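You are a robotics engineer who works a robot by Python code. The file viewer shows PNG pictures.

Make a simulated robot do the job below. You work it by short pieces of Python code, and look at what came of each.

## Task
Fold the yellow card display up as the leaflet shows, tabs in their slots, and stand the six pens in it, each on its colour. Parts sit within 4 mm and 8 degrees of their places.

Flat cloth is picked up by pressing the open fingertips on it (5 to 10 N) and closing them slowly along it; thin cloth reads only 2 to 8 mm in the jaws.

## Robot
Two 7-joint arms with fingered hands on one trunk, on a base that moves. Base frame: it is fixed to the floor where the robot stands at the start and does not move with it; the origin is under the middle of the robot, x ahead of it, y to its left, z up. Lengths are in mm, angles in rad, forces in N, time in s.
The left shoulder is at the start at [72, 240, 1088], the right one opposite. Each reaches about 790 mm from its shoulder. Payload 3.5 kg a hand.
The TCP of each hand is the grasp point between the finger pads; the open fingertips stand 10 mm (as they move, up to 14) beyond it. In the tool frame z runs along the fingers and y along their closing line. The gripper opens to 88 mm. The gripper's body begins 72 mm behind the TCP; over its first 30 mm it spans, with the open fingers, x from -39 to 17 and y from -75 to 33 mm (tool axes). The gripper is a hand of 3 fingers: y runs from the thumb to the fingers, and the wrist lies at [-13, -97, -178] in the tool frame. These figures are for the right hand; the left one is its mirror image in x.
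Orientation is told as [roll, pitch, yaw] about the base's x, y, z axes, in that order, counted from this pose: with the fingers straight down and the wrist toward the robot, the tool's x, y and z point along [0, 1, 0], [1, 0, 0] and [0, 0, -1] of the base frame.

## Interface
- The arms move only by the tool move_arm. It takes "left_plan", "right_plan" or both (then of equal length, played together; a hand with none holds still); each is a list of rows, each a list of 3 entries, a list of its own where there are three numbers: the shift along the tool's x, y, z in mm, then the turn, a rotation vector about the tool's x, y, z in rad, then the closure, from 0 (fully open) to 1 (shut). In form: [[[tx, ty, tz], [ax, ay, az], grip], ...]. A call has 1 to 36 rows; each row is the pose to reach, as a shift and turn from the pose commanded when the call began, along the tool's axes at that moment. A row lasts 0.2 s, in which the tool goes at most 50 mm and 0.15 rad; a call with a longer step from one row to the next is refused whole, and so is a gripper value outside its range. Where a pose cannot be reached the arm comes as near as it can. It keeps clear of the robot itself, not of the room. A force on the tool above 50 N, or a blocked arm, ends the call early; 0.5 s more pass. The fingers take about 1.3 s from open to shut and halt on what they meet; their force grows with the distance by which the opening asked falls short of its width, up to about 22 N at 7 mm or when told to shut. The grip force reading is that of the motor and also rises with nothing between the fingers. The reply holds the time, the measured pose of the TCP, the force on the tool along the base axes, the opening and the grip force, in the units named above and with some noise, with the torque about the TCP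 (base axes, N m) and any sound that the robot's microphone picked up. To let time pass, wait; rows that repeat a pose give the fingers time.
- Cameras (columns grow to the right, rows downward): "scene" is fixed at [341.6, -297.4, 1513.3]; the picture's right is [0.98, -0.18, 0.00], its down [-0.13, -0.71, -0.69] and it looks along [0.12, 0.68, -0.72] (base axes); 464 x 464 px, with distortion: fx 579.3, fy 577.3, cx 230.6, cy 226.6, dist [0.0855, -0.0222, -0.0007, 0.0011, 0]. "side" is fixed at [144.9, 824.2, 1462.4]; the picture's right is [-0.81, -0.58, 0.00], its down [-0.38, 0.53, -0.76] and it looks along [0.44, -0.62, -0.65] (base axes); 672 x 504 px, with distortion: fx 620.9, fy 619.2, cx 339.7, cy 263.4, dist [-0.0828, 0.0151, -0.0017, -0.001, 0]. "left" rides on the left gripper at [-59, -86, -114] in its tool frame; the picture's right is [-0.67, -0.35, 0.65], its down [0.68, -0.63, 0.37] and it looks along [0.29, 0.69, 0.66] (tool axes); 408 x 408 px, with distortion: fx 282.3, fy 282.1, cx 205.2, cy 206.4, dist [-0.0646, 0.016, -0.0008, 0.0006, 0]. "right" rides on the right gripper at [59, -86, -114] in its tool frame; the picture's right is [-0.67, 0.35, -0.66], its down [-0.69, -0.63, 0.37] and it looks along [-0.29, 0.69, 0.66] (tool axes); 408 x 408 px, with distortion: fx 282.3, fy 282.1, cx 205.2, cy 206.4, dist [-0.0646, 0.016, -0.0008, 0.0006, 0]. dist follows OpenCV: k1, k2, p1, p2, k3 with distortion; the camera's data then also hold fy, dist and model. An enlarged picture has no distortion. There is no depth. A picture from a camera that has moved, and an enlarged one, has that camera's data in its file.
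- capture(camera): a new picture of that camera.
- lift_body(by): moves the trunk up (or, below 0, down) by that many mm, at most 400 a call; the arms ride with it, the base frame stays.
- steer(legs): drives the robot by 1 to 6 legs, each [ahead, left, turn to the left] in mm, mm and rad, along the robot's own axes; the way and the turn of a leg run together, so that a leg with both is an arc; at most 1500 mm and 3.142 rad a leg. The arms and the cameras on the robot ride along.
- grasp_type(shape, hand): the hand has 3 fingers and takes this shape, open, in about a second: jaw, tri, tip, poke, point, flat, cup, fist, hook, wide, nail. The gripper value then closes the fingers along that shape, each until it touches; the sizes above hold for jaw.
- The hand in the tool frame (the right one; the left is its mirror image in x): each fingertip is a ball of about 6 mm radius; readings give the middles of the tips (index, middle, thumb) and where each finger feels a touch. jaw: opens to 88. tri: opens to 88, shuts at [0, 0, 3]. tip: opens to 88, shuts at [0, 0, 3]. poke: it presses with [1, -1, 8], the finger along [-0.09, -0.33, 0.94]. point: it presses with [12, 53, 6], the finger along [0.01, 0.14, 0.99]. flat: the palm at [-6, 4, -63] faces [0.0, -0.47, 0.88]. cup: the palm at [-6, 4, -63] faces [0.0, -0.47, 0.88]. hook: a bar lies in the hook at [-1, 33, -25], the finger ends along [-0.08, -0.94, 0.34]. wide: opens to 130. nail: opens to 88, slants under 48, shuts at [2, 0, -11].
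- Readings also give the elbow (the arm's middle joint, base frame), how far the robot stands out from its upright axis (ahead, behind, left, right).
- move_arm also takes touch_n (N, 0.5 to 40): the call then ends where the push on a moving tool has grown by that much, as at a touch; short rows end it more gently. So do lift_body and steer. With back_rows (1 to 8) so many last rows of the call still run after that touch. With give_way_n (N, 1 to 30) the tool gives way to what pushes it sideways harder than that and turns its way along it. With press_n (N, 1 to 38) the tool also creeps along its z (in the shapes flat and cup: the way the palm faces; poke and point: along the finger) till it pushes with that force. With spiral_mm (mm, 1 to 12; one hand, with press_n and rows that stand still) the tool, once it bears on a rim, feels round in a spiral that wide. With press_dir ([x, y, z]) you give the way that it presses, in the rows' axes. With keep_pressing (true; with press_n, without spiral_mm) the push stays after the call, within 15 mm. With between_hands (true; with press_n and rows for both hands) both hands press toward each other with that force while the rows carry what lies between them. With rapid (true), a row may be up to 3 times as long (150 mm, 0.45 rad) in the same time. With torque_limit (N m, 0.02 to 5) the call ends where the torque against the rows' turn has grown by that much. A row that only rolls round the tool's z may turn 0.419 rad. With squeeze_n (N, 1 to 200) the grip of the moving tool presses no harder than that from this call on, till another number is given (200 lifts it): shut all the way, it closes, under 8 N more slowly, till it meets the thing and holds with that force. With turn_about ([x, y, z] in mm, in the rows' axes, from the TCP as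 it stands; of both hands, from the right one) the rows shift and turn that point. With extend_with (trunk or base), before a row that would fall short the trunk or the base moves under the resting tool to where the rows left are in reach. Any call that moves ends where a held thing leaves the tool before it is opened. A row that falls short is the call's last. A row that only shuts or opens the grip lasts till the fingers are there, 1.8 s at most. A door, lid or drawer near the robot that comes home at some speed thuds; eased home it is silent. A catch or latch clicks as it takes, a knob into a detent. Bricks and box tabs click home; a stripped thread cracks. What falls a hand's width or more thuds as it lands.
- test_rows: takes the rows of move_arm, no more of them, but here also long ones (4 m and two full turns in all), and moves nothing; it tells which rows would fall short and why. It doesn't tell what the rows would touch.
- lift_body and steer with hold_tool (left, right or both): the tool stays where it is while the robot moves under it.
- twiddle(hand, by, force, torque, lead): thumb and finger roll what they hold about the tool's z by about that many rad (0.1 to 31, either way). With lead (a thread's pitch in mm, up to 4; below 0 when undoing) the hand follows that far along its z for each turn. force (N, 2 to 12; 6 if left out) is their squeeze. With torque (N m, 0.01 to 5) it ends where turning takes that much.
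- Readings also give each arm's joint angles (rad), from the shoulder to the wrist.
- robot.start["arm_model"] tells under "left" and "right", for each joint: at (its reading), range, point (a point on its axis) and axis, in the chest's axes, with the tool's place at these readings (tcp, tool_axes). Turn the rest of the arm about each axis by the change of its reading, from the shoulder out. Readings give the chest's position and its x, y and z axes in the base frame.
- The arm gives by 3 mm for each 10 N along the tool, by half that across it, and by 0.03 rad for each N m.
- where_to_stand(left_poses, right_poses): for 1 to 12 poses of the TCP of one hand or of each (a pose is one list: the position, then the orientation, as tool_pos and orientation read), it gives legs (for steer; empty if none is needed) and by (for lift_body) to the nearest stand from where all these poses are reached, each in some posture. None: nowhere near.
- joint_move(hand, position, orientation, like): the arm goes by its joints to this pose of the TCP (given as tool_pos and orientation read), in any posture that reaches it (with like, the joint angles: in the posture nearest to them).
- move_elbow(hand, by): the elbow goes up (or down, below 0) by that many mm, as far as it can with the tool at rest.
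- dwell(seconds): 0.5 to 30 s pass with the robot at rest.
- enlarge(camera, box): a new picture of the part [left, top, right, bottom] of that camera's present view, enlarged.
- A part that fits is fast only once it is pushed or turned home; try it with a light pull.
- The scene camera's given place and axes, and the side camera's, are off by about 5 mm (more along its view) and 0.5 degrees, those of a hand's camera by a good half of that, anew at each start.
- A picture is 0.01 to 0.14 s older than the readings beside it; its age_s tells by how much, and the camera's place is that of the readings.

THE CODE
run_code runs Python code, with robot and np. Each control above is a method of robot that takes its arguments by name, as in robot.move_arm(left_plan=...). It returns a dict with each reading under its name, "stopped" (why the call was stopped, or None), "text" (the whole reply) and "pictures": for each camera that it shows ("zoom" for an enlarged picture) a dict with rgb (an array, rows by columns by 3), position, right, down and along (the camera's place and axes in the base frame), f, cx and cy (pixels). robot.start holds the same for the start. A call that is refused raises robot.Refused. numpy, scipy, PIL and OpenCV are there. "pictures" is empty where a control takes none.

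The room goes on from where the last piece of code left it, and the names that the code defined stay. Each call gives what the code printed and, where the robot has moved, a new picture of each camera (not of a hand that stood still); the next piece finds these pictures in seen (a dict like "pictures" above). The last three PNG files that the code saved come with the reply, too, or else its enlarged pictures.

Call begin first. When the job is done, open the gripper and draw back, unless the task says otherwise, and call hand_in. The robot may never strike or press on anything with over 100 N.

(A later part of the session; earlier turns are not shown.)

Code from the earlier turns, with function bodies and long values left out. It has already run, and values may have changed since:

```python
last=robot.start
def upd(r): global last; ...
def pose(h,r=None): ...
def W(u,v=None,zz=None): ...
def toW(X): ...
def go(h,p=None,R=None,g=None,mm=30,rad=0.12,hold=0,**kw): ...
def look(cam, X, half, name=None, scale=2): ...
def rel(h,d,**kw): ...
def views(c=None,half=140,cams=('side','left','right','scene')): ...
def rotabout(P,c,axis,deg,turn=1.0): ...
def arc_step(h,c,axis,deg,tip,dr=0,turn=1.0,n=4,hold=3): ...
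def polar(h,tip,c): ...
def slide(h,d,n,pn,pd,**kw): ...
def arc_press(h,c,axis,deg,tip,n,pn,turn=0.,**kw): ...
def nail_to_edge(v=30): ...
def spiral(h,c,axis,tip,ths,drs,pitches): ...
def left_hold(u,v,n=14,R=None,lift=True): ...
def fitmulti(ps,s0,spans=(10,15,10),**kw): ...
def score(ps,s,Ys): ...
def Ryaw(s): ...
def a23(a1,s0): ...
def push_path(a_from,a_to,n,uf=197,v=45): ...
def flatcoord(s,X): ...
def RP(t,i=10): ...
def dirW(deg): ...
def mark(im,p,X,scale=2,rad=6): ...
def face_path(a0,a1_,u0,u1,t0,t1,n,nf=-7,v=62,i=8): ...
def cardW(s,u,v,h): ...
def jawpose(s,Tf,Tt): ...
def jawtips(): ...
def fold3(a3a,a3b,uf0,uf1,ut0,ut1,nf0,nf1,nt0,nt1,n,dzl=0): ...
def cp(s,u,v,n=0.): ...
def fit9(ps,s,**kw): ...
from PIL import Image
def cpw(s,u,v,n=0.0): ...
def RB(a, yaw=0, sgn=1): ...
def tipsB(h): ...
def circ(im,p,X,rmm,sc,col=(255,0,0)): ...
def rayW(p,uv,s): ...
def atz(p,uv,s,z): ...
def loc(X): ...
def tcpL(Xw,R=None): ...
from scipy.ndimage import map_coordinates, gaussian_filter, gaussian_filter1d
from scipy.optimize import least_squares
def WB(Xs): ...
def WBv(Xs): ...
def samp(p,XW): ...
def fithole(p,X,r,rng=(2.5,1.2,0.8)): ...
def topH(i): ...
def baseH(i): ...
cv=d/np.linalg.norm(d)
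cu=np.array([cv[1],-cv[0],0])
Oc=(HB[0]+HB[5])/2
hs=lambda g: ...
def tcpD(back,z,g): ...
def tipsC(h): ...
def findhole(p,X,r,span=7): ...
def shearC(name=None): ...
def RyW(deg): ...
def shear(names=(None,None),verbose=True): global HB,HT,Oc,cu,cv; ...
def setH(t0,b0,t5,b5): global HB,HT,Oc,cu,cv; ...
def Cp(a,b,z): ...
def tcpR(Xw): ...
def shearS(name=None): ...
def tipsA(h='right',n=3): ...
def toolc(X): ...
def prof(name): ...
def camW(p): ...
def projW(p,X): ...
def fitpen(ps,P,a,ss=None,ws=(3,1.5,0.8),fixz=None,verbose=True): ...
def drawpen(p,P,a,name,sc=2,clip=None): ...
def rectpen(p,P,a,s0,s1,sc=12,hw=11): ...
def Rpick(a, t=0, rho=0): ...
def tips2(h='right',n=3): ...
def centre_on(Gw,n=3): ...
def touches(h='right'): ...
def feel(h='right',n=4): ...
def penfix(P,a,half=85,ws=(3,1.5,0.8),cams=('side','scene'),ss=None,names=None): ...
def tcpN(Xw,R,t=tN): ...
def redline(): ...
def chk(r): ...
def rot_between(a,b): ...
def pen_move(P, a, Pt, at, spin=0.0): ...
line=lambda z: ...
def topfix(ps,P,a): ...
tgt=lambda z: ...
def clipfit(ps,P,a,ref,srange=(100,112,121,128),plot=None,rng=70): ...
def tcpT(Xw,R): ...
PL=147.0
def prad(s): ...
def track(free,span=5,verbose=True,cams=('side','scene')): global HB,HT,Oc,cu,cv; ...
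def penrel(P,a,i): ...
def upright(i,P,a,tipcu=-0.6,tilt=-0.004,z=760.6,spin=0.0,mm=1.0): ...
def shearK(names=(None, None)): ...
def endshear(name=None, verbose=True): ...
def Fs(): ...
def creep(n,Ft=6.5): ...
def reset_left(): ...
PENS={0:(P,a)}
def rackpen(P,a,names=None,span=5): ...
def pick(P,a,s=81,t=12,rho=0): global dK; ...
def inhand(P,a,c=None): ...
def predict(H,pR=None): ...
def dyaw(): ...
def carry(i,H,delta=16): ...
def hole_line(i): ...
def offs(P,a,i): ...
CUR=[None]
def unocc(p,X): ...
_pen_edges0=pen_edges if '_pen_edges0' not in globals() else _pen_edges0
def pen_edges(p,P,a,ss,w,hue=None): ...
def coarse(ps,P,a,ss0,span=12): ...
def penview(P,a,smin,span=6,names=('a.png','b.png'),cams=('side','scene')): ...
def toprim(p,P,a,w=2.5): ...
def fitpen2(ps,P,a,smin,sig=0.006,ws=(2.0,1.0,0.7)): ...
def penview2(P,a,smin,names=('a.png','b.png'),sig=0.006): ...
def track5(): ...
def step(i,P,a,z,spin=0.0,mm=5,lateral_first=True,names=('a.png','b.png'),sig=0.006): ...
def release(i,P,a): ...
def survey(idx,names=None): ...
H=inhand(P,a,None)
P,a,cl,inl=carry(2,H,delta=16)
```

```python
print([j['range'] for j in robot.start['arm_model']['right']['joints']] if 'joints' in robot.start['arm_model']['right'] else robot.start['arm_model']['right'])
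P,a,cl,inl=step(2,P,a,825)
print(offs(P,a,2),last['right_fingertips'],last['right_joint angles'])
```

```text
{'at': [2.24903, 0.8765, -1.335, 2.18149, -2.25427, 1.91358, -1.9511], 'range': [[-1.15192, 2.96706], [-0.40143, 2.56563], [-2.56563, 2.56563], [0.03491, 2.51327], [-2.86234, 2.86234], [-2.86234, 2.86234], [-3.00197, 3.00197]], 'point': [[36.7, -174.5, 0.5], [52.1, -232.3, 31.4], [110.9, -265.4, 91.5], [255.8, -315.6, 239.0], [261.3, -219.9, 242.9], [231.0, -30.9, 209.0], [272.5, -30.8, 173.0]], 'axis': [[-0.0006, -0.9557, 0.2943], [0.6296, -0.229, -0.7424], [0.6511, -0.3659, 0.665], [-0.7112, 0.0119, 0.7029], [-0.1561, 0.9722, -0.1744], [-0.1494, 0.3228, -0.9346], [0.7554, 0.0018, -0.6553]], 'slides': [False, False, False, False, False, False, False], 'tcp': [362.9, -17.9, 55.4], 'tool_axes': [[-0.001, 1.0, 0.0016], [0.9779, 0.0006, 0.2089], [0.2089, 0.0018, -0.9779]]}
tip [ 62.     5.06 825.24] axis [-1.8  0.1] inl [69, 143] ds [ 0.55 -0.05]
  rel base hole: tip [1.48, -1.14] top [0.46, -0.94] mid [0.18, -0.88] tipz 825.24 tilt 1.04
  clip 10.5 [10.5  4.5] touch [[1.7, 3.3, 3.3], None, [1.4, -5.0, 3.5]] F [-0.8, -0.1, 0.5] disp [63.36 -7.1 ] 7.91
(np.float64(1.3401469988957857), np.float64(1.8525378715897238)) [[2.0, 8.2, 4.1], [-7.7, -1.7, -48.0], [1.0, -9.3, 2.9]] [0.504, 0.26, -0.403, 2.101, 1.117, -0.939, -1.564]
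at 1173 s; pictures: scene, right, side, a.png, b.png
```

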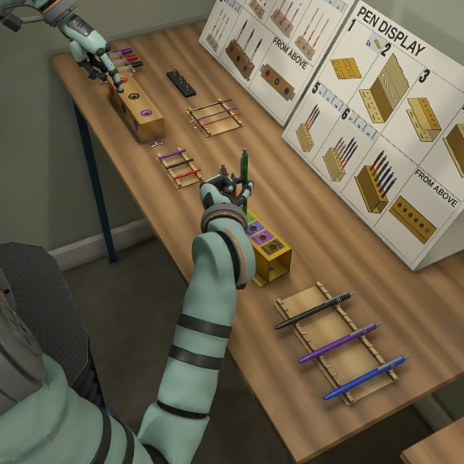

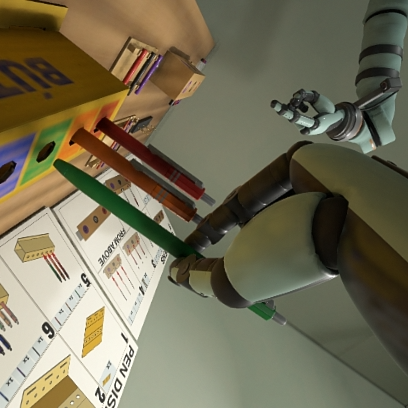

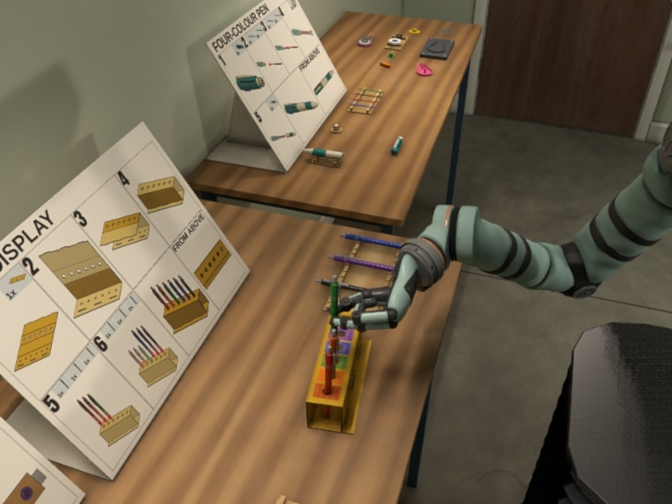

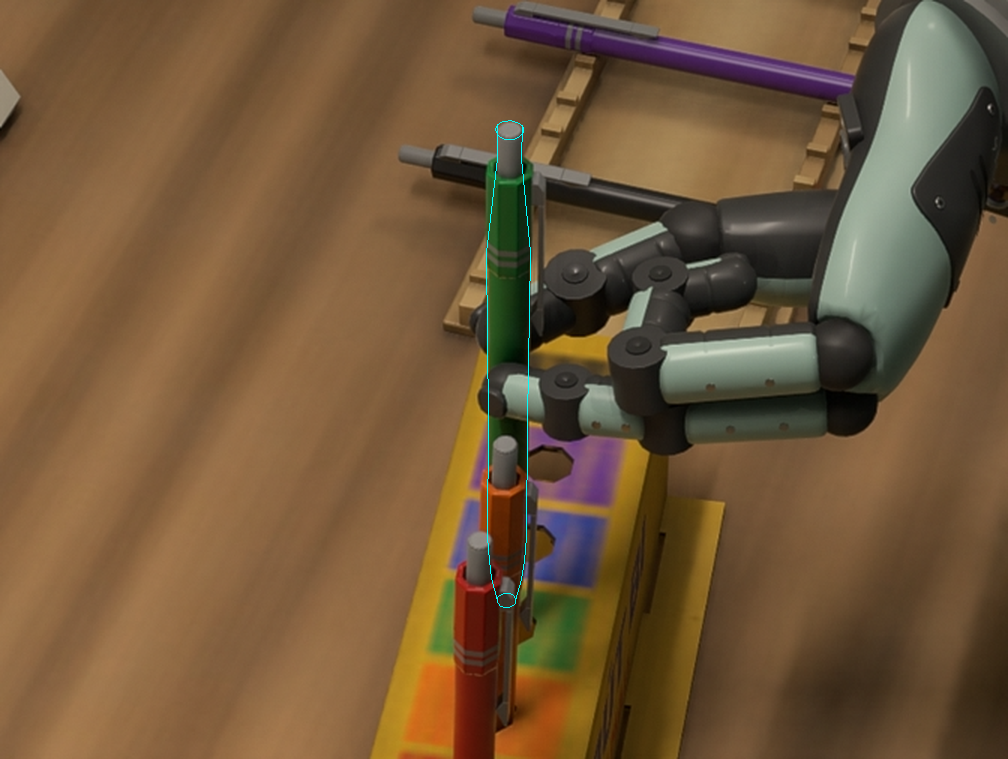

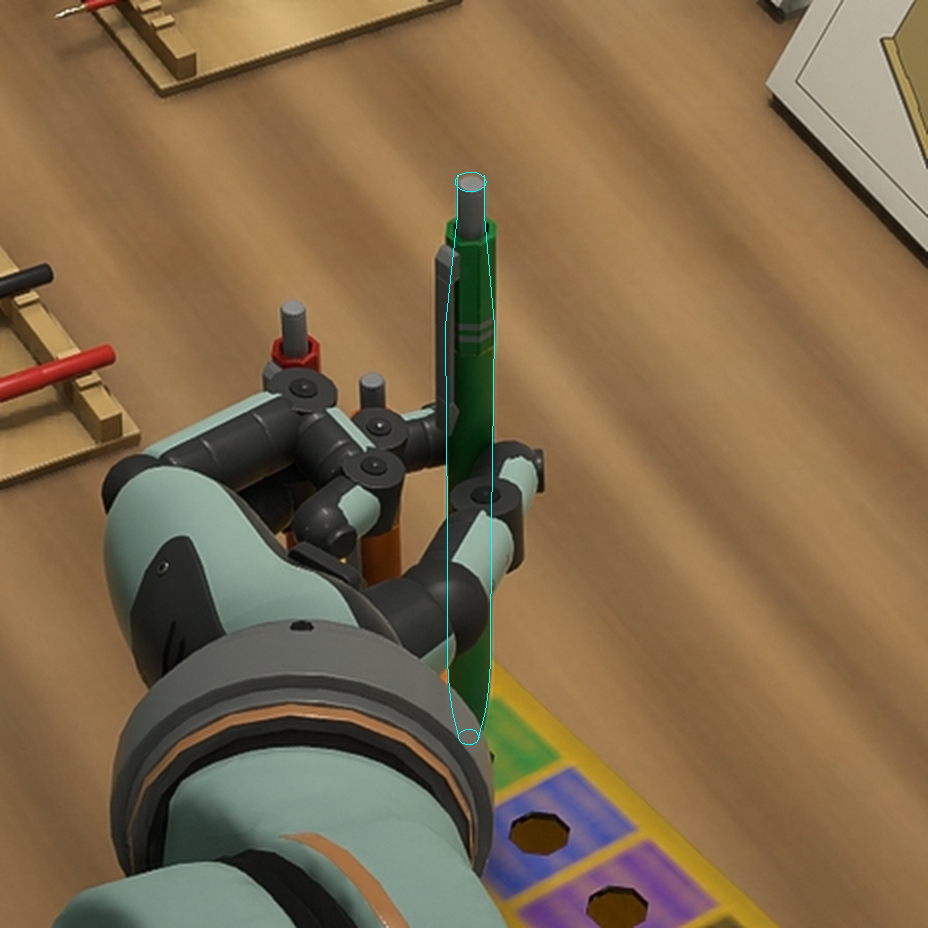

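```python
P,a,cl,inl=step(2,P,a,790)
print(offs(P,a,2),last['right_fingertips'])
```

```text
tip [ 60.84   5.38 789.71] axis [-0.9  0.1] inl [38, 99] ds [-0.05 -0.5 ]
  rel base hole: tip [-0.57, -0.42] top [-1.05, -0.27] mid [-1.19, -0.23] tipz 789.71 tilt 0.50
  clip 5.0 [11.5  4. ] touch [[1.9, 3.7, 3.5], None, [1.0, -4.9, 2.9]] F [0.7, -0.4, -0.1] disp [63.41 -7.19] 7.91
(np.float64(0.6183492898981585), np.float64(0.715861081642655)) [[2.0, 8.2, 4.1], [-7.7, -1.7, -48.0], [1.0, -9.3, 2.9]]
at 1176 s; pictures: scene, right, side, a.png, b.png
```

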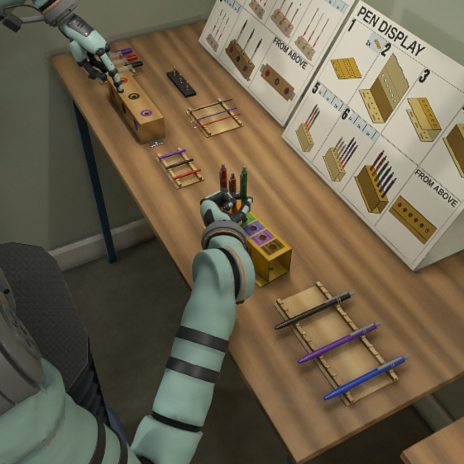

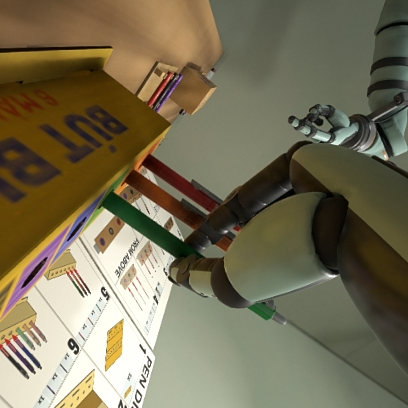

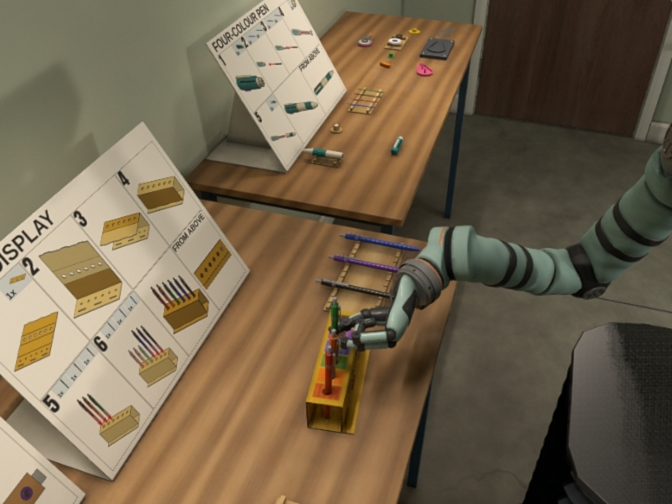

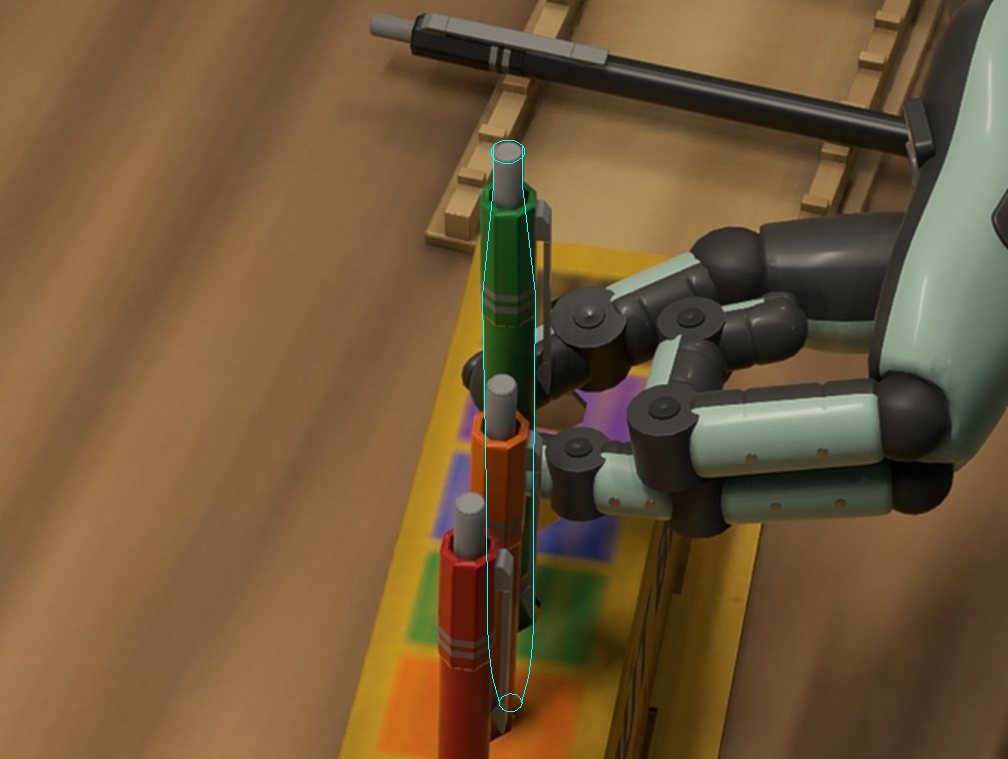

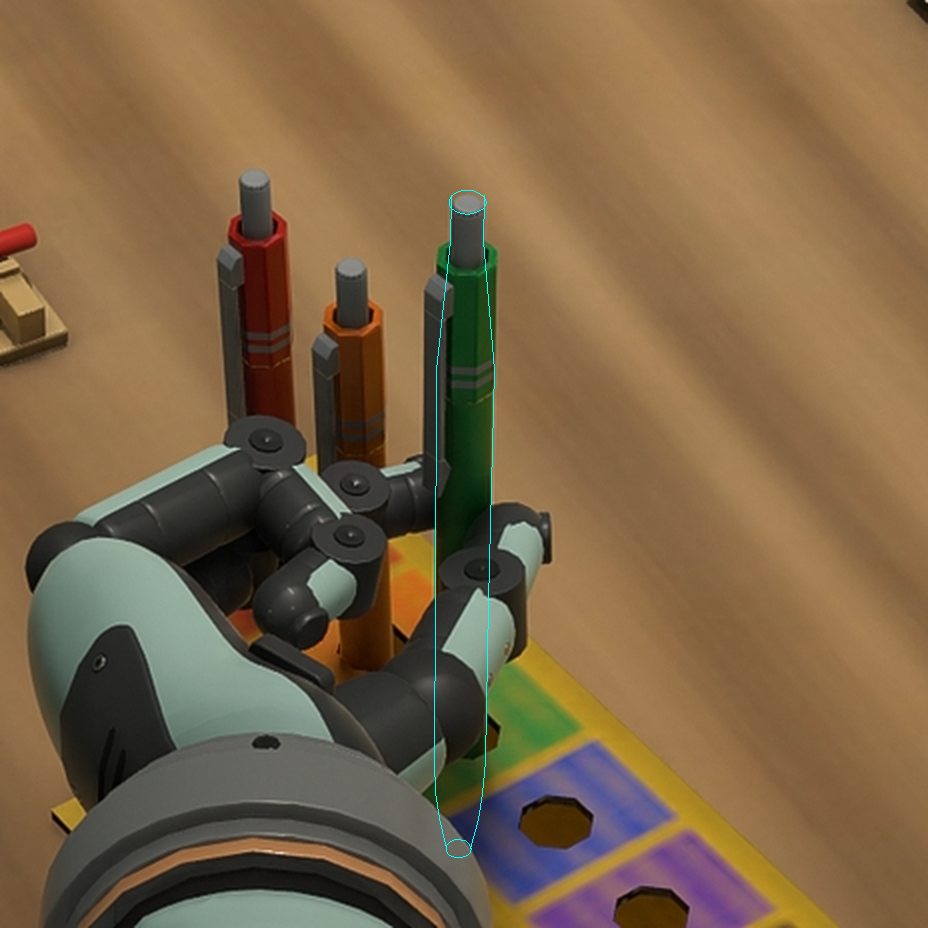

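```python
P,a,cl,inl=step(2,P,a,766)
print(offs(P,a,2),last['right_fingertips'])
if max(offs(P,a,2))<1.5:
    P,a,cl,inl=step(2,P,a,760.8,mm=1.5)
    print(offs(P,a,2),last['right_fingertips'])
```

```text
tip [ 62.54   4.81 765.83] axis [-1.  -0.1] inl [28, 100] top res [-0.06  0.06]
  rel base hole: tip [0.8, -1.12] top [0.23, -1.08] mid [0.07, -1.06] tipz 765.83 tilt 0.57
  clip 11.0 [11.  4.] touch [[2.3, 4.3, 2.8], None, [0.9, -5.1, 3.5]] F [0.4, -0.1, -0.7] disp [63.45 -7.22] 7.89
(np.float64(1.297608063999606), np.float64(1.3698849606057821)) [[2.0, 8.2, 4.1], [-7.7, -1.7, -48.0], [1.0, -9.3, 2.9]]
tip [ 62.32   7.55 761.58] axis [-0.7 -0.2] inl [22, 32] top res [-1.74  0.03]
  rel base hole: tip [1.1, 0.76] top [0.66, 0.71] mid [0.54, 0.69] tipz 761.58 tilt 0.44
  clip 33.5 [31. 36.] touch [[0.1, 4.0, 3.8], None, [0.5, -5.0, 2.9]] F [0.1, -0.3, 4.1] disp [63.14 -6.38] 7.87
(np.float64(1.359574456364264), np.float64(1.3267826930301658)) [[0.7, 8.0, 4.3], [-7.7, -1.7, -48.0], [0.1, -10.1, 2.8]]
at 1180 s; pictures: scene, right, side, a.png, b.png
```

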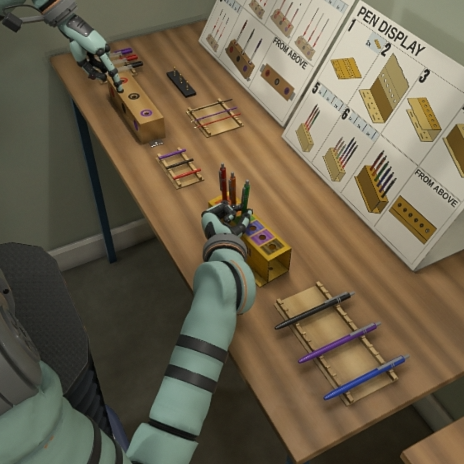

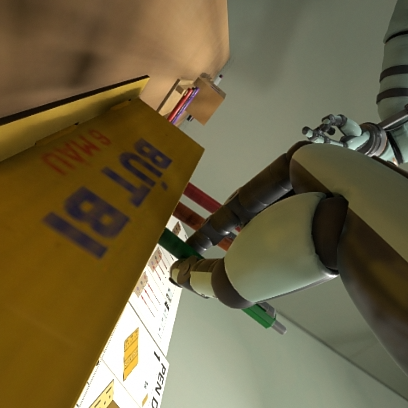

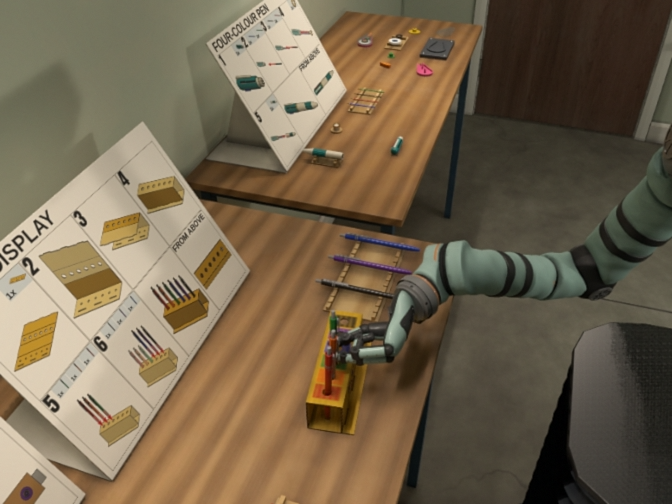

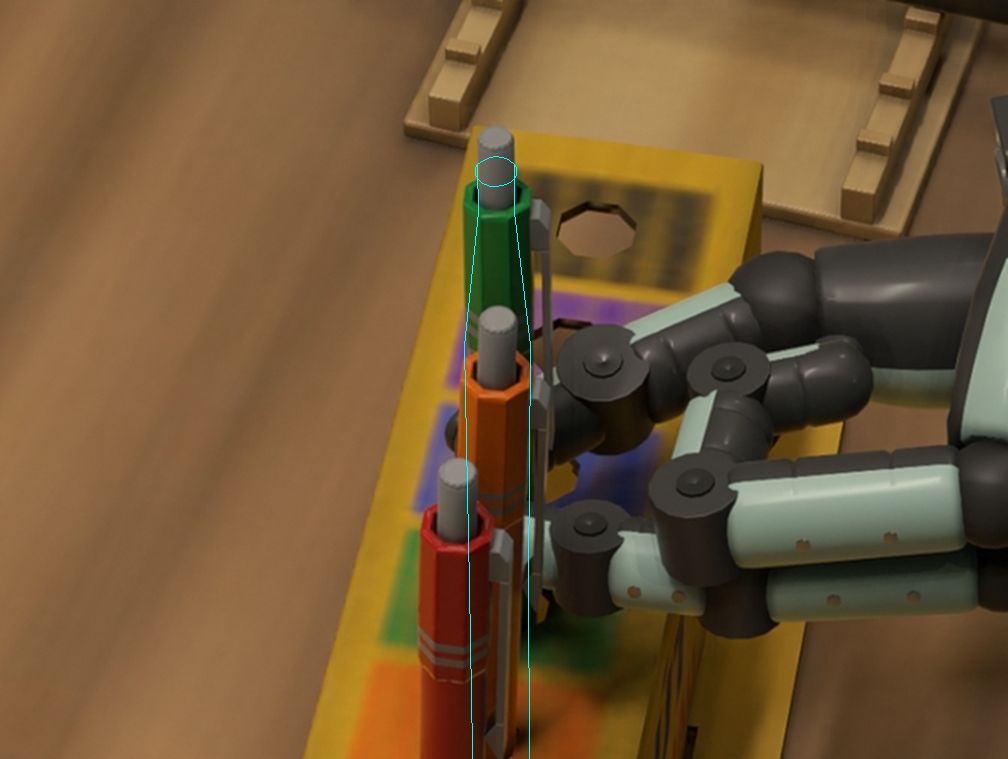

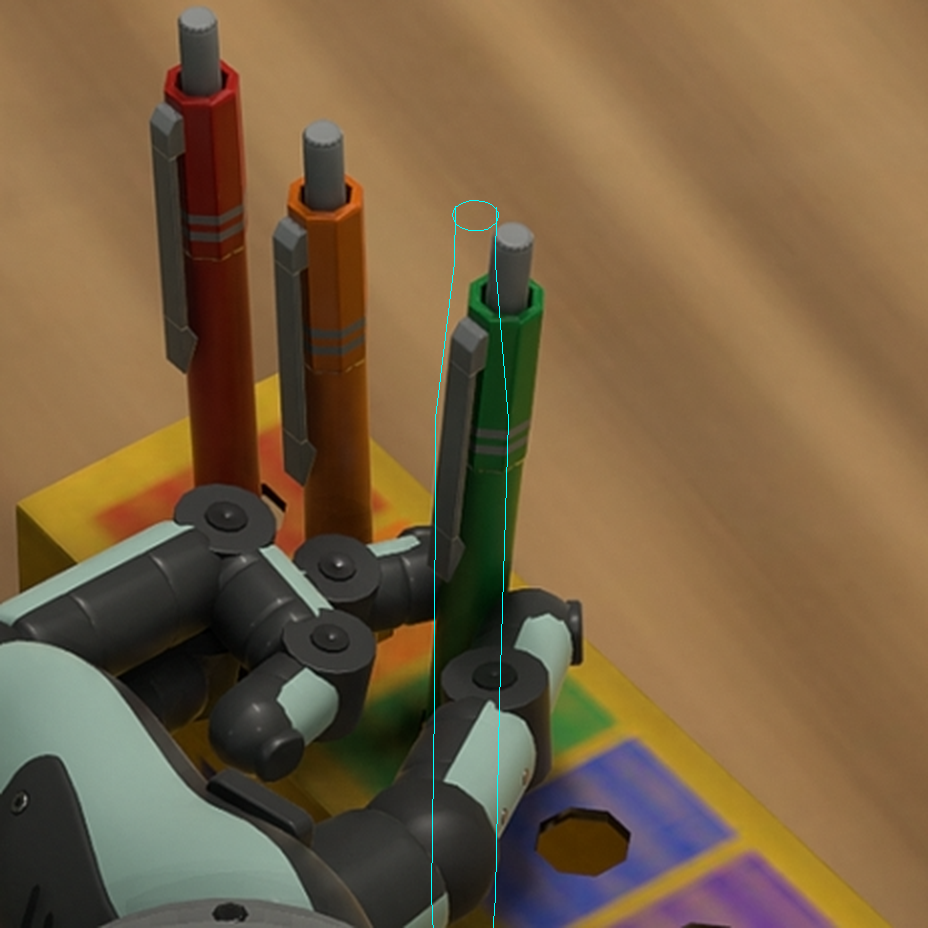

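```python
chk(rel('right',[0,0,5.5],mm=2,hold=3))
track([3,4,5],span=3)
print(Fs(),last['right_fingertips'],last['right_touch'])
P,a,ps,inl=penview(P+[0,0,4],a,62,span=9); penrel(P,a,2)
```

```text
display [63.14 -6.42] yaw 7.88 n 3 maxres 0.17
[[-0.1, -0.2, 0.0], [-0.5, -0.5, 0.5]] [[0.8, 6.8, 3.6], [-7.7, -1.7, -48.0], [1.3, -10.4, 2.9]] [[1.1, 2.7, 2.9], None, [0.7, -6.3, 3.4]]
tip [ 58.54   5.67 766.01] axis [ 2.  -1.9] inl [28, 79] ds [0.6 0.4]
  rel base hole: tip [-2.98, -0.43] top [-2.01, -1.65] mid [-1.74, -2.0] tipz 766.01 tilt 1.57
at 1181 s; pictures: scene, right, side, a.png, b.png
```

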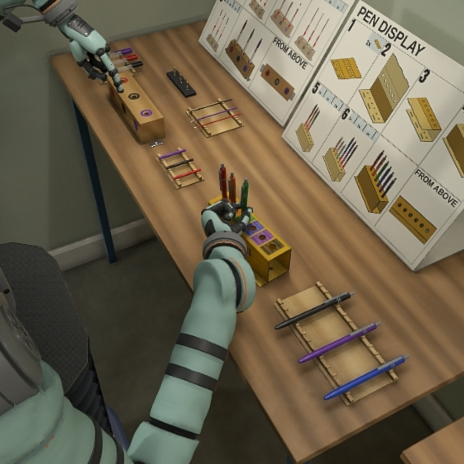

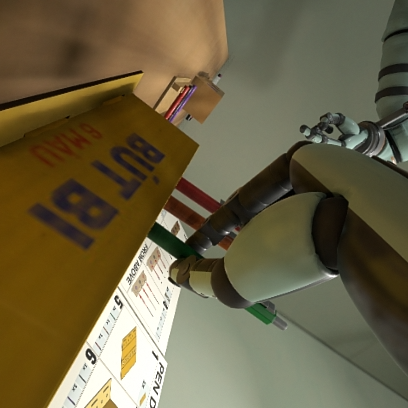

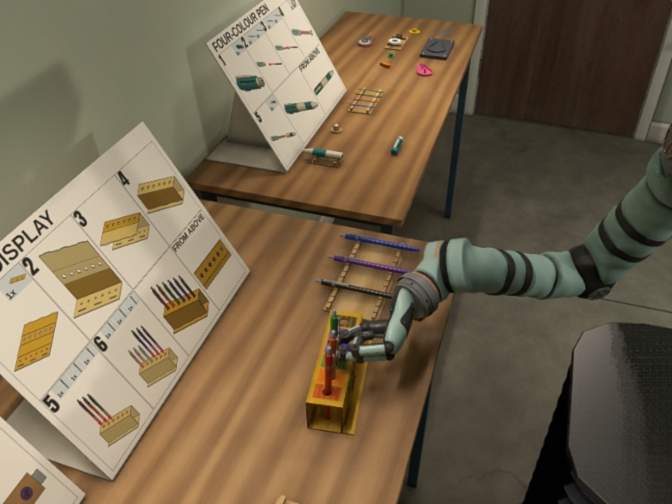

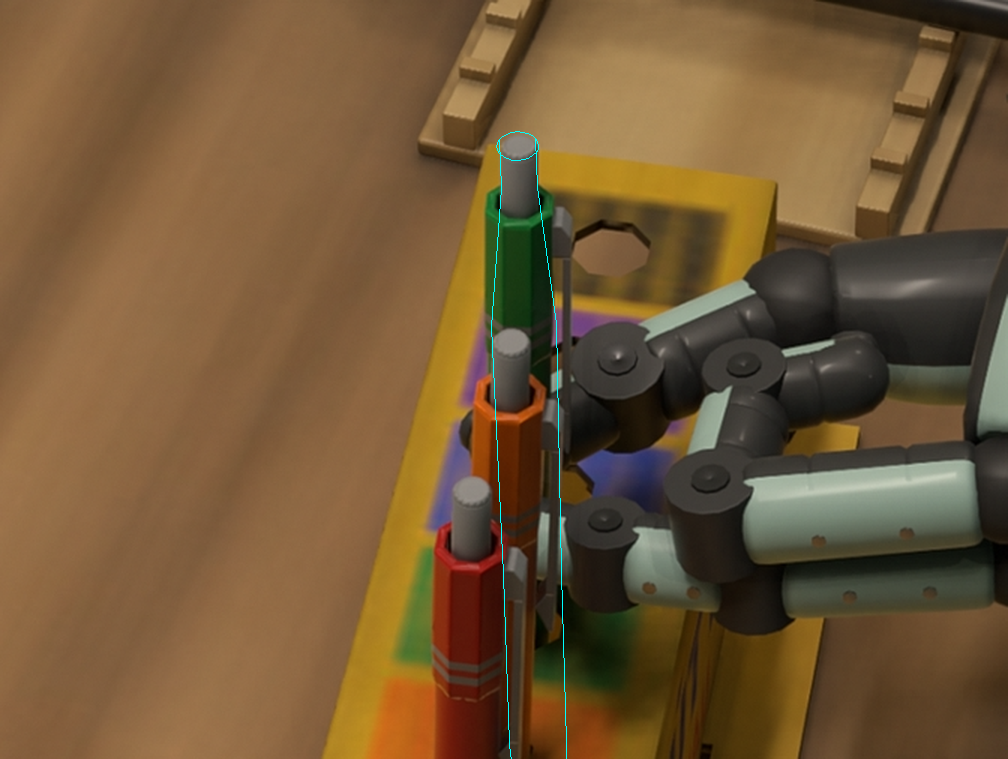

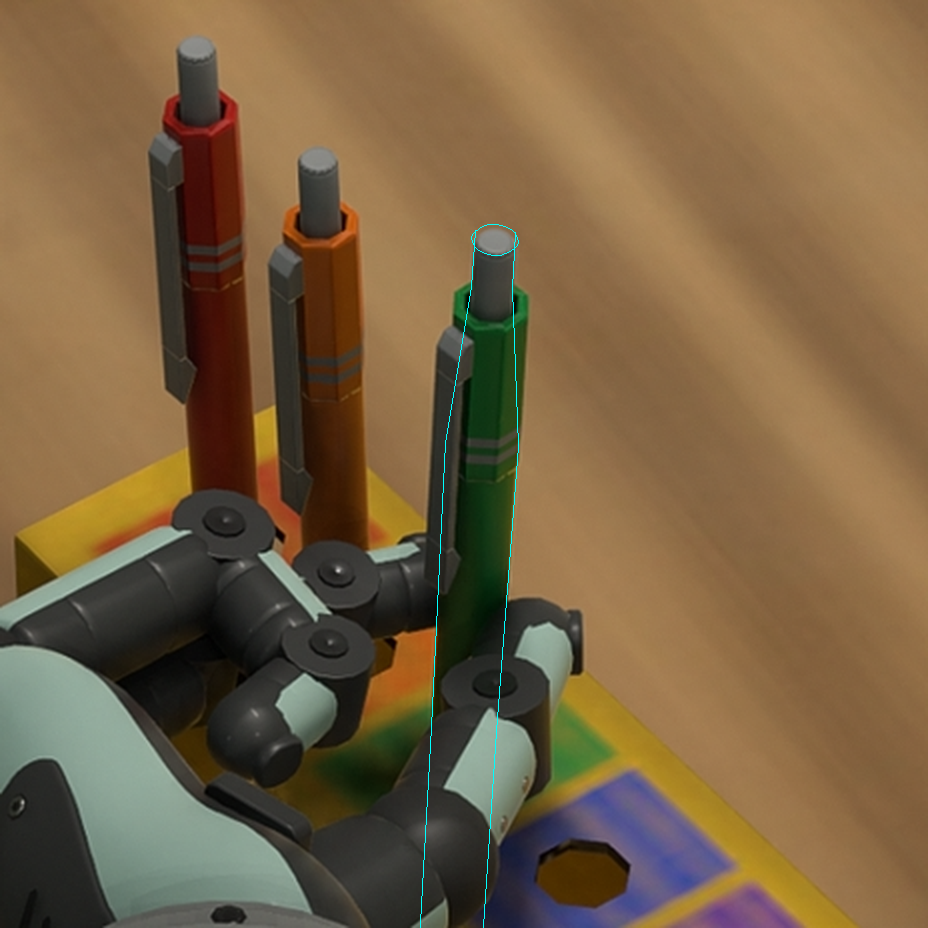

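```python
def strip(p,P,a,ss,T=9,dt=0.05):
    C=camW(p); X=P+ss[:,None]*a; n=np.cross(a,X-C); n/=np.linalg.norm(n,axis=1)[:,None]
    t=np.arange(-T,T+1e-6,dt); return t,samp(p,X[:,None,:]+n[:,None,:]*t[None,:,None]),X,n
def strips(ps,P,a,name='c.png',s0=56):
    ss=np.arange(150,s0,-0.2); out=[]
    for p in ps:
        t,I,X,n=strip(p,P,a,ss,T=10,dt=0.05); I=I.copy()
        for tt in (-4.4,0,4.4): I[::6,np.argmin(abs(t-tt))]=[0,255,255]
        for s in range(60,150,10): I[np.argmin(abs(ss-s)),:15]=255
        out.append(I)
    Image.fromarray(np.concatenate(out,1).astype(np.uint8)).resize((len(t)*len(ps),len(ss)*2)).save(name)
ps=[look(cam,W(*(P+a*112)),48*(1.2 if cam=='side' else 1)) for cam in ('side','scene')]
strips(ps,P,a)
A_,B_=feel(n=1); p_,R_=pose('right'); print('pinch',toW(p_+R_@A_.mean(0)), 'pen there',P+a*79)
```

```text
t 1180.9 touch [[1.1, 2.7, 2.9], [0.7, -6.3, 3.4]] tips [[0.8, 6.8, 3.6], [1.3, -10.4, 2.9]] dz [-0.7  0.5] w 4.2 gf 5.1
pinch [ 63.27   6.13 845.  ] pen there [ 60.11   4.18 844.98]
at 1181 s; pictures: c.png
```

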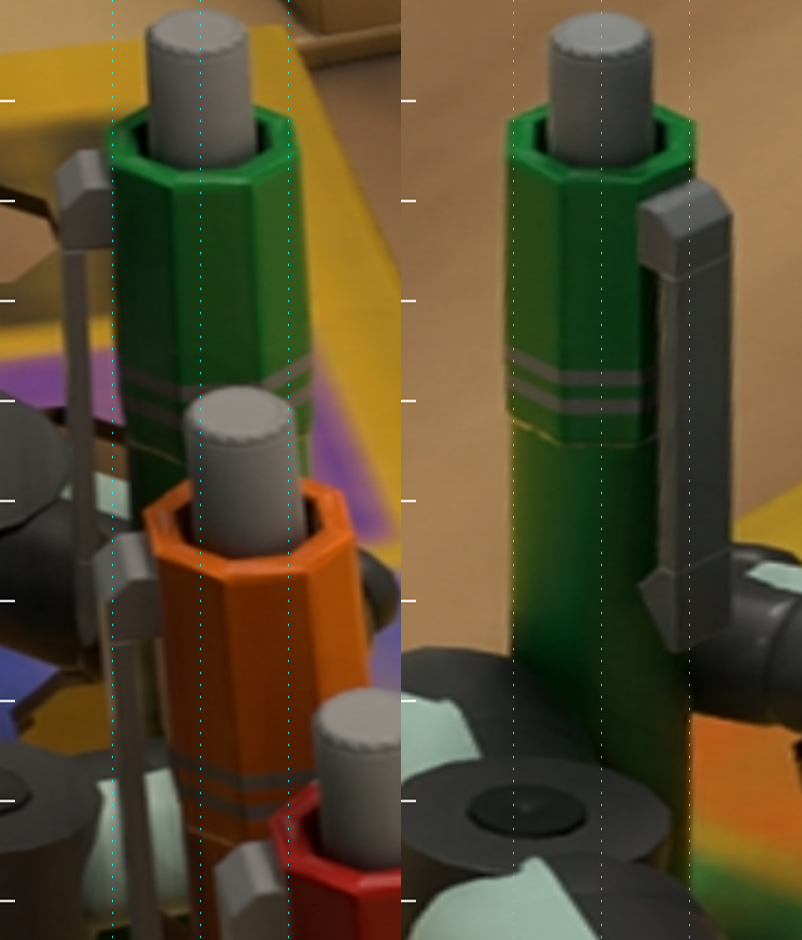

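```python
def vis(p,Q,m=0.8):
    C=camW(p); ok=np.ones(len(Q),bool); d=Q-C; L=np.linalg.norm(d,axis=1); d=d/L[:,None]
    for j,(Pj,aj) in PENS.items():
        if j==CUR[0]: continue
        s=np.arange(56,147.1,1.0); S=Pj+s[:,None]*aj; rr=np.where(s>137,2.6,4.75)
        s2=np.arange(91,135.1,1.0); S=np.r_[S,Pj+s2[:,None]*aj-cu*6.0]; rr=np.r_[rr,np.full(len(s2),1.9)]
        t=(S-C)@d.T; dist=np.linalg.norm((S-C)[:,None,:]-t[...,None]*d[None],axis=2)
        ok&=~((dist<rr[:,None]+m)&(t<L[None]-3)).any(0)
    return ok
def fitpen3(ps,P,a,smin,sig=0.03,ws=(1.5,1.0,0.6,0.6)):
    P=np.array(P,float); a0=np.array(a,float); a=a0.copy()
    ss=np.r_[np.arange(smin,109,0.7),np.arange(112,133,0.7),np.arange(140.5,146.1,0.4)]
    for it,w in enumerate(ws):
        A=[];cam=[]
        for k,p in enumerate(ps):
            E=_pen_edges0(p,P,a,ss,w); ok=vis(p,np.array([e[3] for e in E])); E=[e for e,o in zip(E,ok) if o]; A+=E; cam+=[k]*len(E)
        cam=np.array(cam); s_=np.array([e[0] for e in A]); sd=np.array([e[1] for e in A]); C=np.array([e[2] for e in A]); Q=np.array([e[3] for e in A])
        oc=(s_>110)&(s_<137); RM_=[toprim(p,P,a) for p in ps]
        def mk(x):
            aa=a+np.r_[x[3:5],0]; aa/=np.linalg.norm(aa); return P+a*PL+x[:3]-aa*PL,aa
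        def f(x):
            P0,aa=mk(x); n=np.cross(aa,Q-C); n/=np.linalg.norm(n,axis=1)[:,None]
            r1=((Q-P0)*n).sum(1)-sd*(prad(s_)+oc*x[5:][cam])
            r2=np.repeat([(P0+aa*PL-T)@m for _,T,m in RM_],6)*0.6
            return np.r_[r1,r2,np.repeat((aa-a0)[:2]/sig*0.1,8),0.02*x[:3],x[5:]*0.5]
        so=least_squares(f,np.zeros(5+len(ps)),loss='cauchy',f_scale=0.25 if w>1 else 0.12,x_scale=[1,1,1,0.01,0.01]+[1]*len(ps)); P,a=mk(so.x)
    r=so.fun[:len(A)]
    return P,a,[int((abs(r[cam==k])<0.25).sum()) for k in range(len(ps))],so.fun[len(A):len(A)+12:6]/0.6
E=P+a*PL; a1=a-0.027*np.array([1,0,0]); 
P,a,inl,rt=fitpen3(ps,E-a1*PL,a1/np.linalg.norm(a1),62); print(P,a,inl,rt); penrel(P,a,2); strips(ps,P,a)
```

```text
[ 62.79   4.64 765.97] [-0.01 -0.01  1.  ] [92, 92] [-0.06  0.06]
  rel base hole: tip [1.23, -2.09] top [0.57, -2.69] mid [0.38, -2.86] tipz 765.97 tilt 0.89
at 1181 s; pictures: c.png
```

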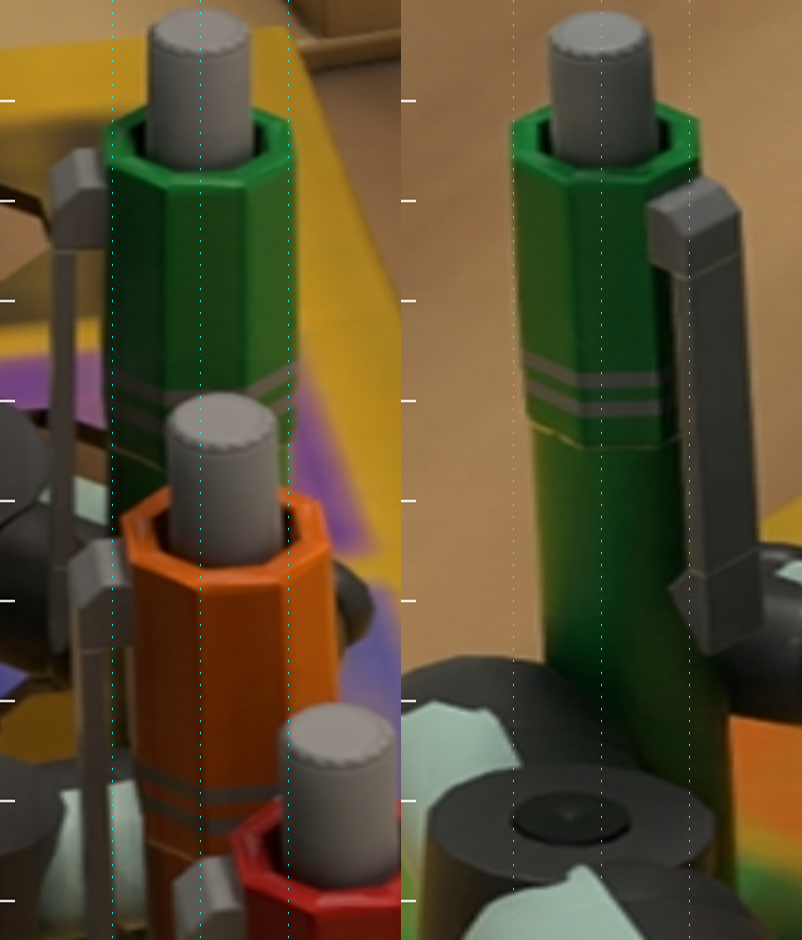

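```python
def coarse3(ps,P,a,smin,span=8):
    ss=np.r_[np.arange(smin,109,0.7),np.arange(112,133,0.7),np.arange(140.5,146.1,0.2)]; planes=[]
    for p in ps:
        C=camW(p); X=P+ss[:,None]*a; n=np.cross(a,X-C); n/=np.linalg.norm(n,axis=1)[:,None]
        t=np.arange(-span-7,span+7,0.1); G=X[:,None,:]+n[:,None,:]*t[None,:,None]; I=np.sqrt(samp(p,G)+4)
        g=gaussian_filter1d(I,3,axis=1,order=1,mode='nearest')*2; m=np.minimum(np.linalg.norm(g-0.6*g.mean(2,keepdims=True),axis=2),0.3)
        v=np.repeat(vis(p,G[:,::5].reshape(-1,3),1.2).reshape(len(ss),-1),5,1)[:,:len(t)]; m=np.where(v,m,0.04)
        o=np.arange(-span,span+.01,0.2); w=(ss-ss[0])/(ss[-1]-ss[0])
        O=o[:,None,None]*(1-w)+o[None,:,None]*w; j=np.arange(len(ss)); r=prad(ss)
        ix=lambda T:np.clip(np.round((T-t[0])/0.1).astype(int),0,len(t)-1)
        A_,B_=m[j,ix(O-r)],m[j,ix(O+r)]; S=(A_+B_+1.5*np.minimum(A_,B_)).sum(2)
        k0,k1=np.unravel_index(S.argmax(),S.shape)
        planes.append((C,X[0]+n[0]*o[k0],X[-1]+n[-1]*o[k1]))
    ends=[]
    for s in (ss[0],ss[-1]):
        A=[a];b=[a@(P+a*s)]
        for C,Q0,Q1 in planes:
            nn=np.cross(Q0-C,Q1-C); nn/=np.linalg.norm(nn); A.append(nn); b.append(nn@C)
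        ends.append(np.linalg.lstsq(np.array(A),np.array(b),rcond=None)[0])
    a2=ends[1]-ends[0]; a2/=np.linalg.norm(a2)
    return ends[0]-a2*ss[0],a2
def penview3(P,a,smin,span=8,name='c.png'):
    ps=[look(cam,W(*(P+a*(smin+147)/2)),max(50,(147-smin)*0.55+6)*(1.2 if cam=='side' else 1)) for cam in ('side','scene')]
    P,a=coarse3(ps,P,a,smin,span); P,a,inl,rt=fitpen3(ps,P,a,smin,ws=(1.5,0.8,0.6,0.6))
    print('tip',P.round(2),'axis',(a*100).round(1)[:2],'inl',inl,'top res',rt.round(2))
    if name: strips(ps,P,a,name,s0=min(56,smin-4))
    return P,a,ps,inl
P,a,ps,inl=penview3(P,a,62); penrel(P,a,2)
```

```text
tip [ 60.94   9.62 766.09] axis [ 0.3 -4.6] inl [94, 134] top res [-0.07  0.08]
  rel base hole: tip [0.04, 3.28] top [-0.13, 0.63] mid [-0.17, -0.12] tipz 766.09 tilt 2.67
at 1181 s; pictures: c.png
```

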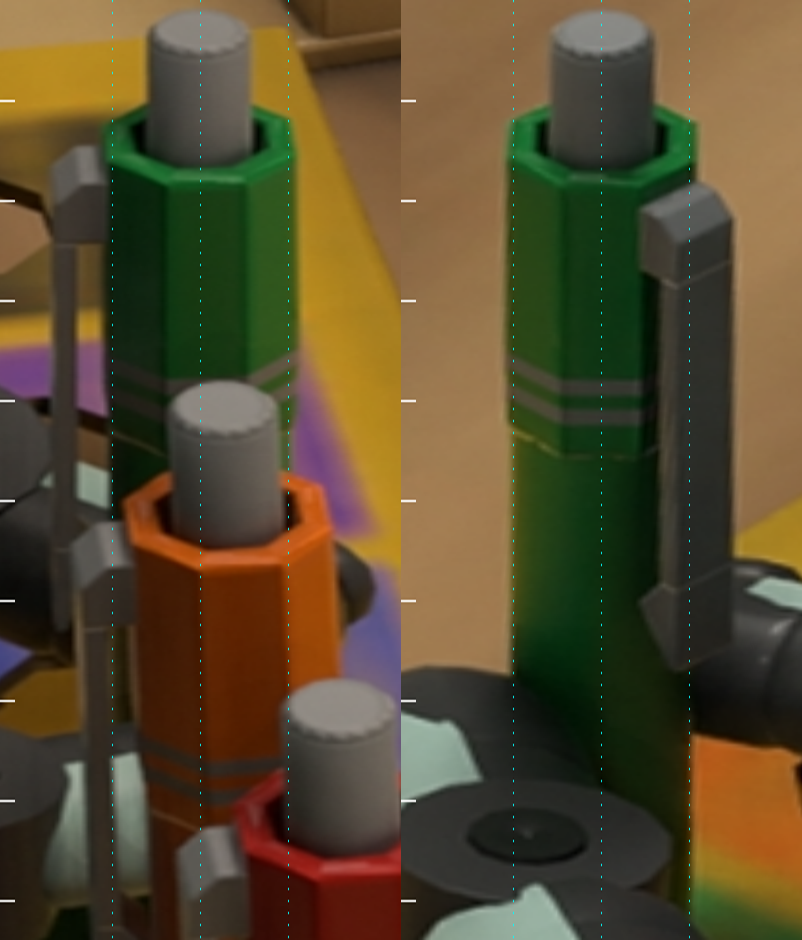

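```python
def step3(i,P,a,z,spin=0.0,mm=3,lateral_first=True,off=(0,0)):
    ln0,at=hole_line(i); ln=lambda z:ln0(z)+cu*off[0]+cv*off[1]
    p0,R0=pen_move(P,a,ln(P[2]),at); p1,R1=pen_move(P,a,ln(z),at,spin)
    if lateral_first: chk(go('right',p0,R0,mm=3,rad=0.02))
    chk(go('right',p1,R1,mm=mm,rad=0.04,hold=2,**({'touch_n':4} if z<820 else {})))
    if i<5: track(list(range(i+1,6)),span=3,verbose=False)
    P,a,ps,inl=penview3(ln(z),at,max(2,822-z)); penrel(P,a,i)
    cl=clipfit(ps,P,a,-cu); print('  clip',cl[0],cl[2],'touch',last.get('right_touch'),last['right_fingertips'],'F',Fs()[1],'disp',Oc[:2].round(2),round(dyaw(),2))
    return P,a,cl,inl
P,a,cl,inl=step3(2,P,a,764.5); print(offs(P,a,2))
if max(offs(P,a,2))<1.3:
    P,a,cl,inl=step3(2,P,a,760.8,mm=1.5); print(offs(P,a,2))
```

```text
tip [ 57.95   0.45 765.08] axis [0.6 4.2] inl [47, 137] top res [-0.14  0.11]
  rel base hole: tip [-4.22, -5.91] top [-3.54, -3.6] mid [-3.35, -2.95] tipz 765.08 tilt 2.42
  clip 5.0 [33.5  5. ] touch [[1.0, 4.8, 2.8], None, [0.7, -5.9, 3.7]] [[0.8, 6.8, 3.6], [-7.7, -1.7, -48.0], [1.3, -10.4, 2.9]] F [0.6, -0.1, -0.3] disp [63.1  -6.31] 7.89
(np.float64(4.697063105207251), np.float64(7.2247276931676465))
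at 1183 s; pictures: scene, side, c.png
```

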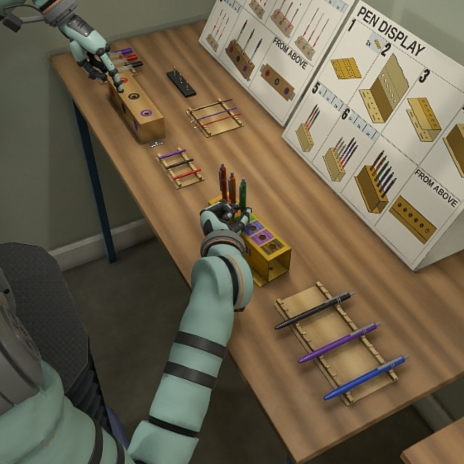

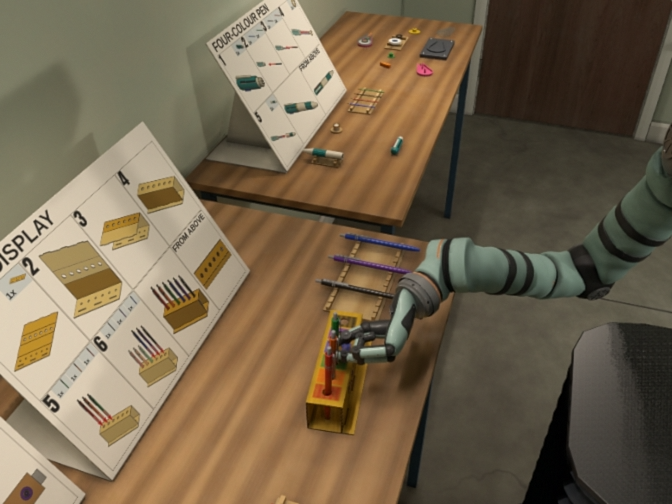

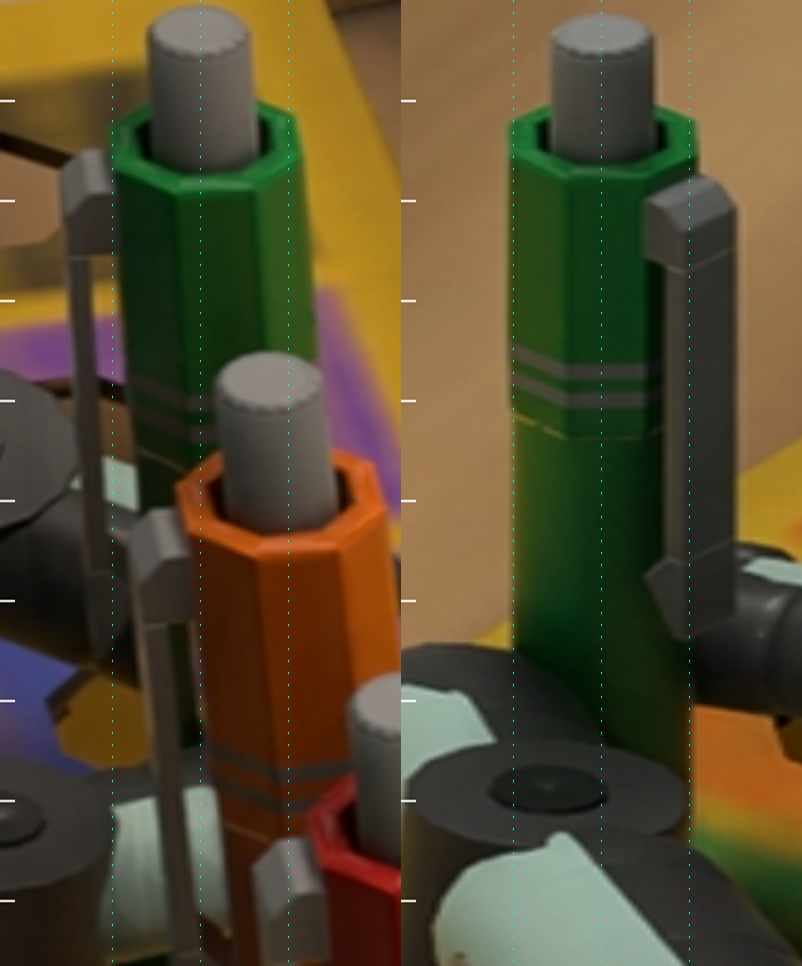

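```python
def coarse3(ps,P,a,smin,span=8,span0=None):
    ss=np.r_[np.arange(smin,109,0.7),np.arange(112,133,0.35),np.arange(140.5,146.1,0.2)]; planes=[]
    for p in ps:
        C=camW(p); X=P+ss[:,None]*a; n=np.cross(a,X-C); n/=np.linalg.norm(n,axis=1)[:,None]
        t=np.arange(-span-7,span+7,0.1); G=X[:,None,:]+n[:,None,:]*t[None,:,None]; I=np.sqrt(samp(p,G)+4)
        g=gaussian_filter1d(I,3,axis=1,order=1,mode='nearest')*2; m=np.minimum(np.linalg.norm(g-0.6*g.mean(2,keepdims=True),axis=2),0.3)
        v=np.repeat(vis(p,G[:,::5].reshape(-1,3),1.5).reshape(len(ss),-1),5,1)[:,:len(t)]; m=np.where(v,m,0.06)
        o=np.arange(-span,span+.01,0.15); w=(ss-ss[0])/(ss[-1]-ss[0])
        o0=o if span0 is None else o[abs(o)<=span0]
        O=o0[:,None,None]*(1-w)+o[None,:,None]*w; j=np.arange(len(ss)); r=prad(ss)
        ix=lambda T:np.clip(np.round((T-t[0])/0.1).astype(int),0,len(t)-1)
        A_,B_=m[j,ix(O-r)],m[j,ix(O+r)]; S=(A_+B_+1.5*np.minimum(A_,B_)).sum(2)
        k0,k1=np.unravel_index(S.argmax(),S.shape)
        planes.append((C,X[0]+n[0]*o0[k0],X[-1]+n[-1]*o[k1]))
    ends=[]
    for s in (ss[0],ss[-1]):
        A=[a];b=[a@(P+a*s)]
        for C,Q0,Q1 in planes:
            nn=np.cross(Q0-C,Q1-C); nn/=np.linalg.norm(nn); A.append(nn); b.append(nn@C)
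        ends.append(np.linalg.lstsq(np.array(A),np.array(b),rcond=None)[0])
    a2=ends[1]-ends[0]; a2/=np.linalg.norm(a2)
    return ends[0]-a2*ss[0],a2
def penview3(P,a,smin,span=8,name='c.png',span0=2.0):
    ps=[look(cam,W(*(P+a*(smin+147)/2)),max(50,(147-smin)*0.55+6)*(1.2 if cam=='side' else 1)) for cam in ('side','scene')]
    P,a=coarse3(ps,P,a,smin,span,span0 if P[2]<810 else None); P,a,inl,rt=fitpen3(ps,P,a,smin,ws=(1.2,0.8,0.6,0.6))
    print('tip',P.round(2),'axis',(a*100).round(1)[:2],'inl',inl,'top res',rt.round(2))
    if name: strips(ps,P,a,name,s0=min(56,smin-4))
    return P,a,ps,inl
ln,at=hole_line(2)
P,a,ps,inl=penview3(ln(764.5),at,58); penrel(P,a,2)
```

```text
tip [ 61.22   5.97 764.97] axis [-1.6  0.3] inl [85, 163] top res [-0.11  0.1 ]
  rel base hole: tip [-0.11, -0.75] top [-1.0, -0.45] mid [-1.26, -0.37] tipz 764.97 tilt 0.95
at 1183 s; pictures: c.png
```

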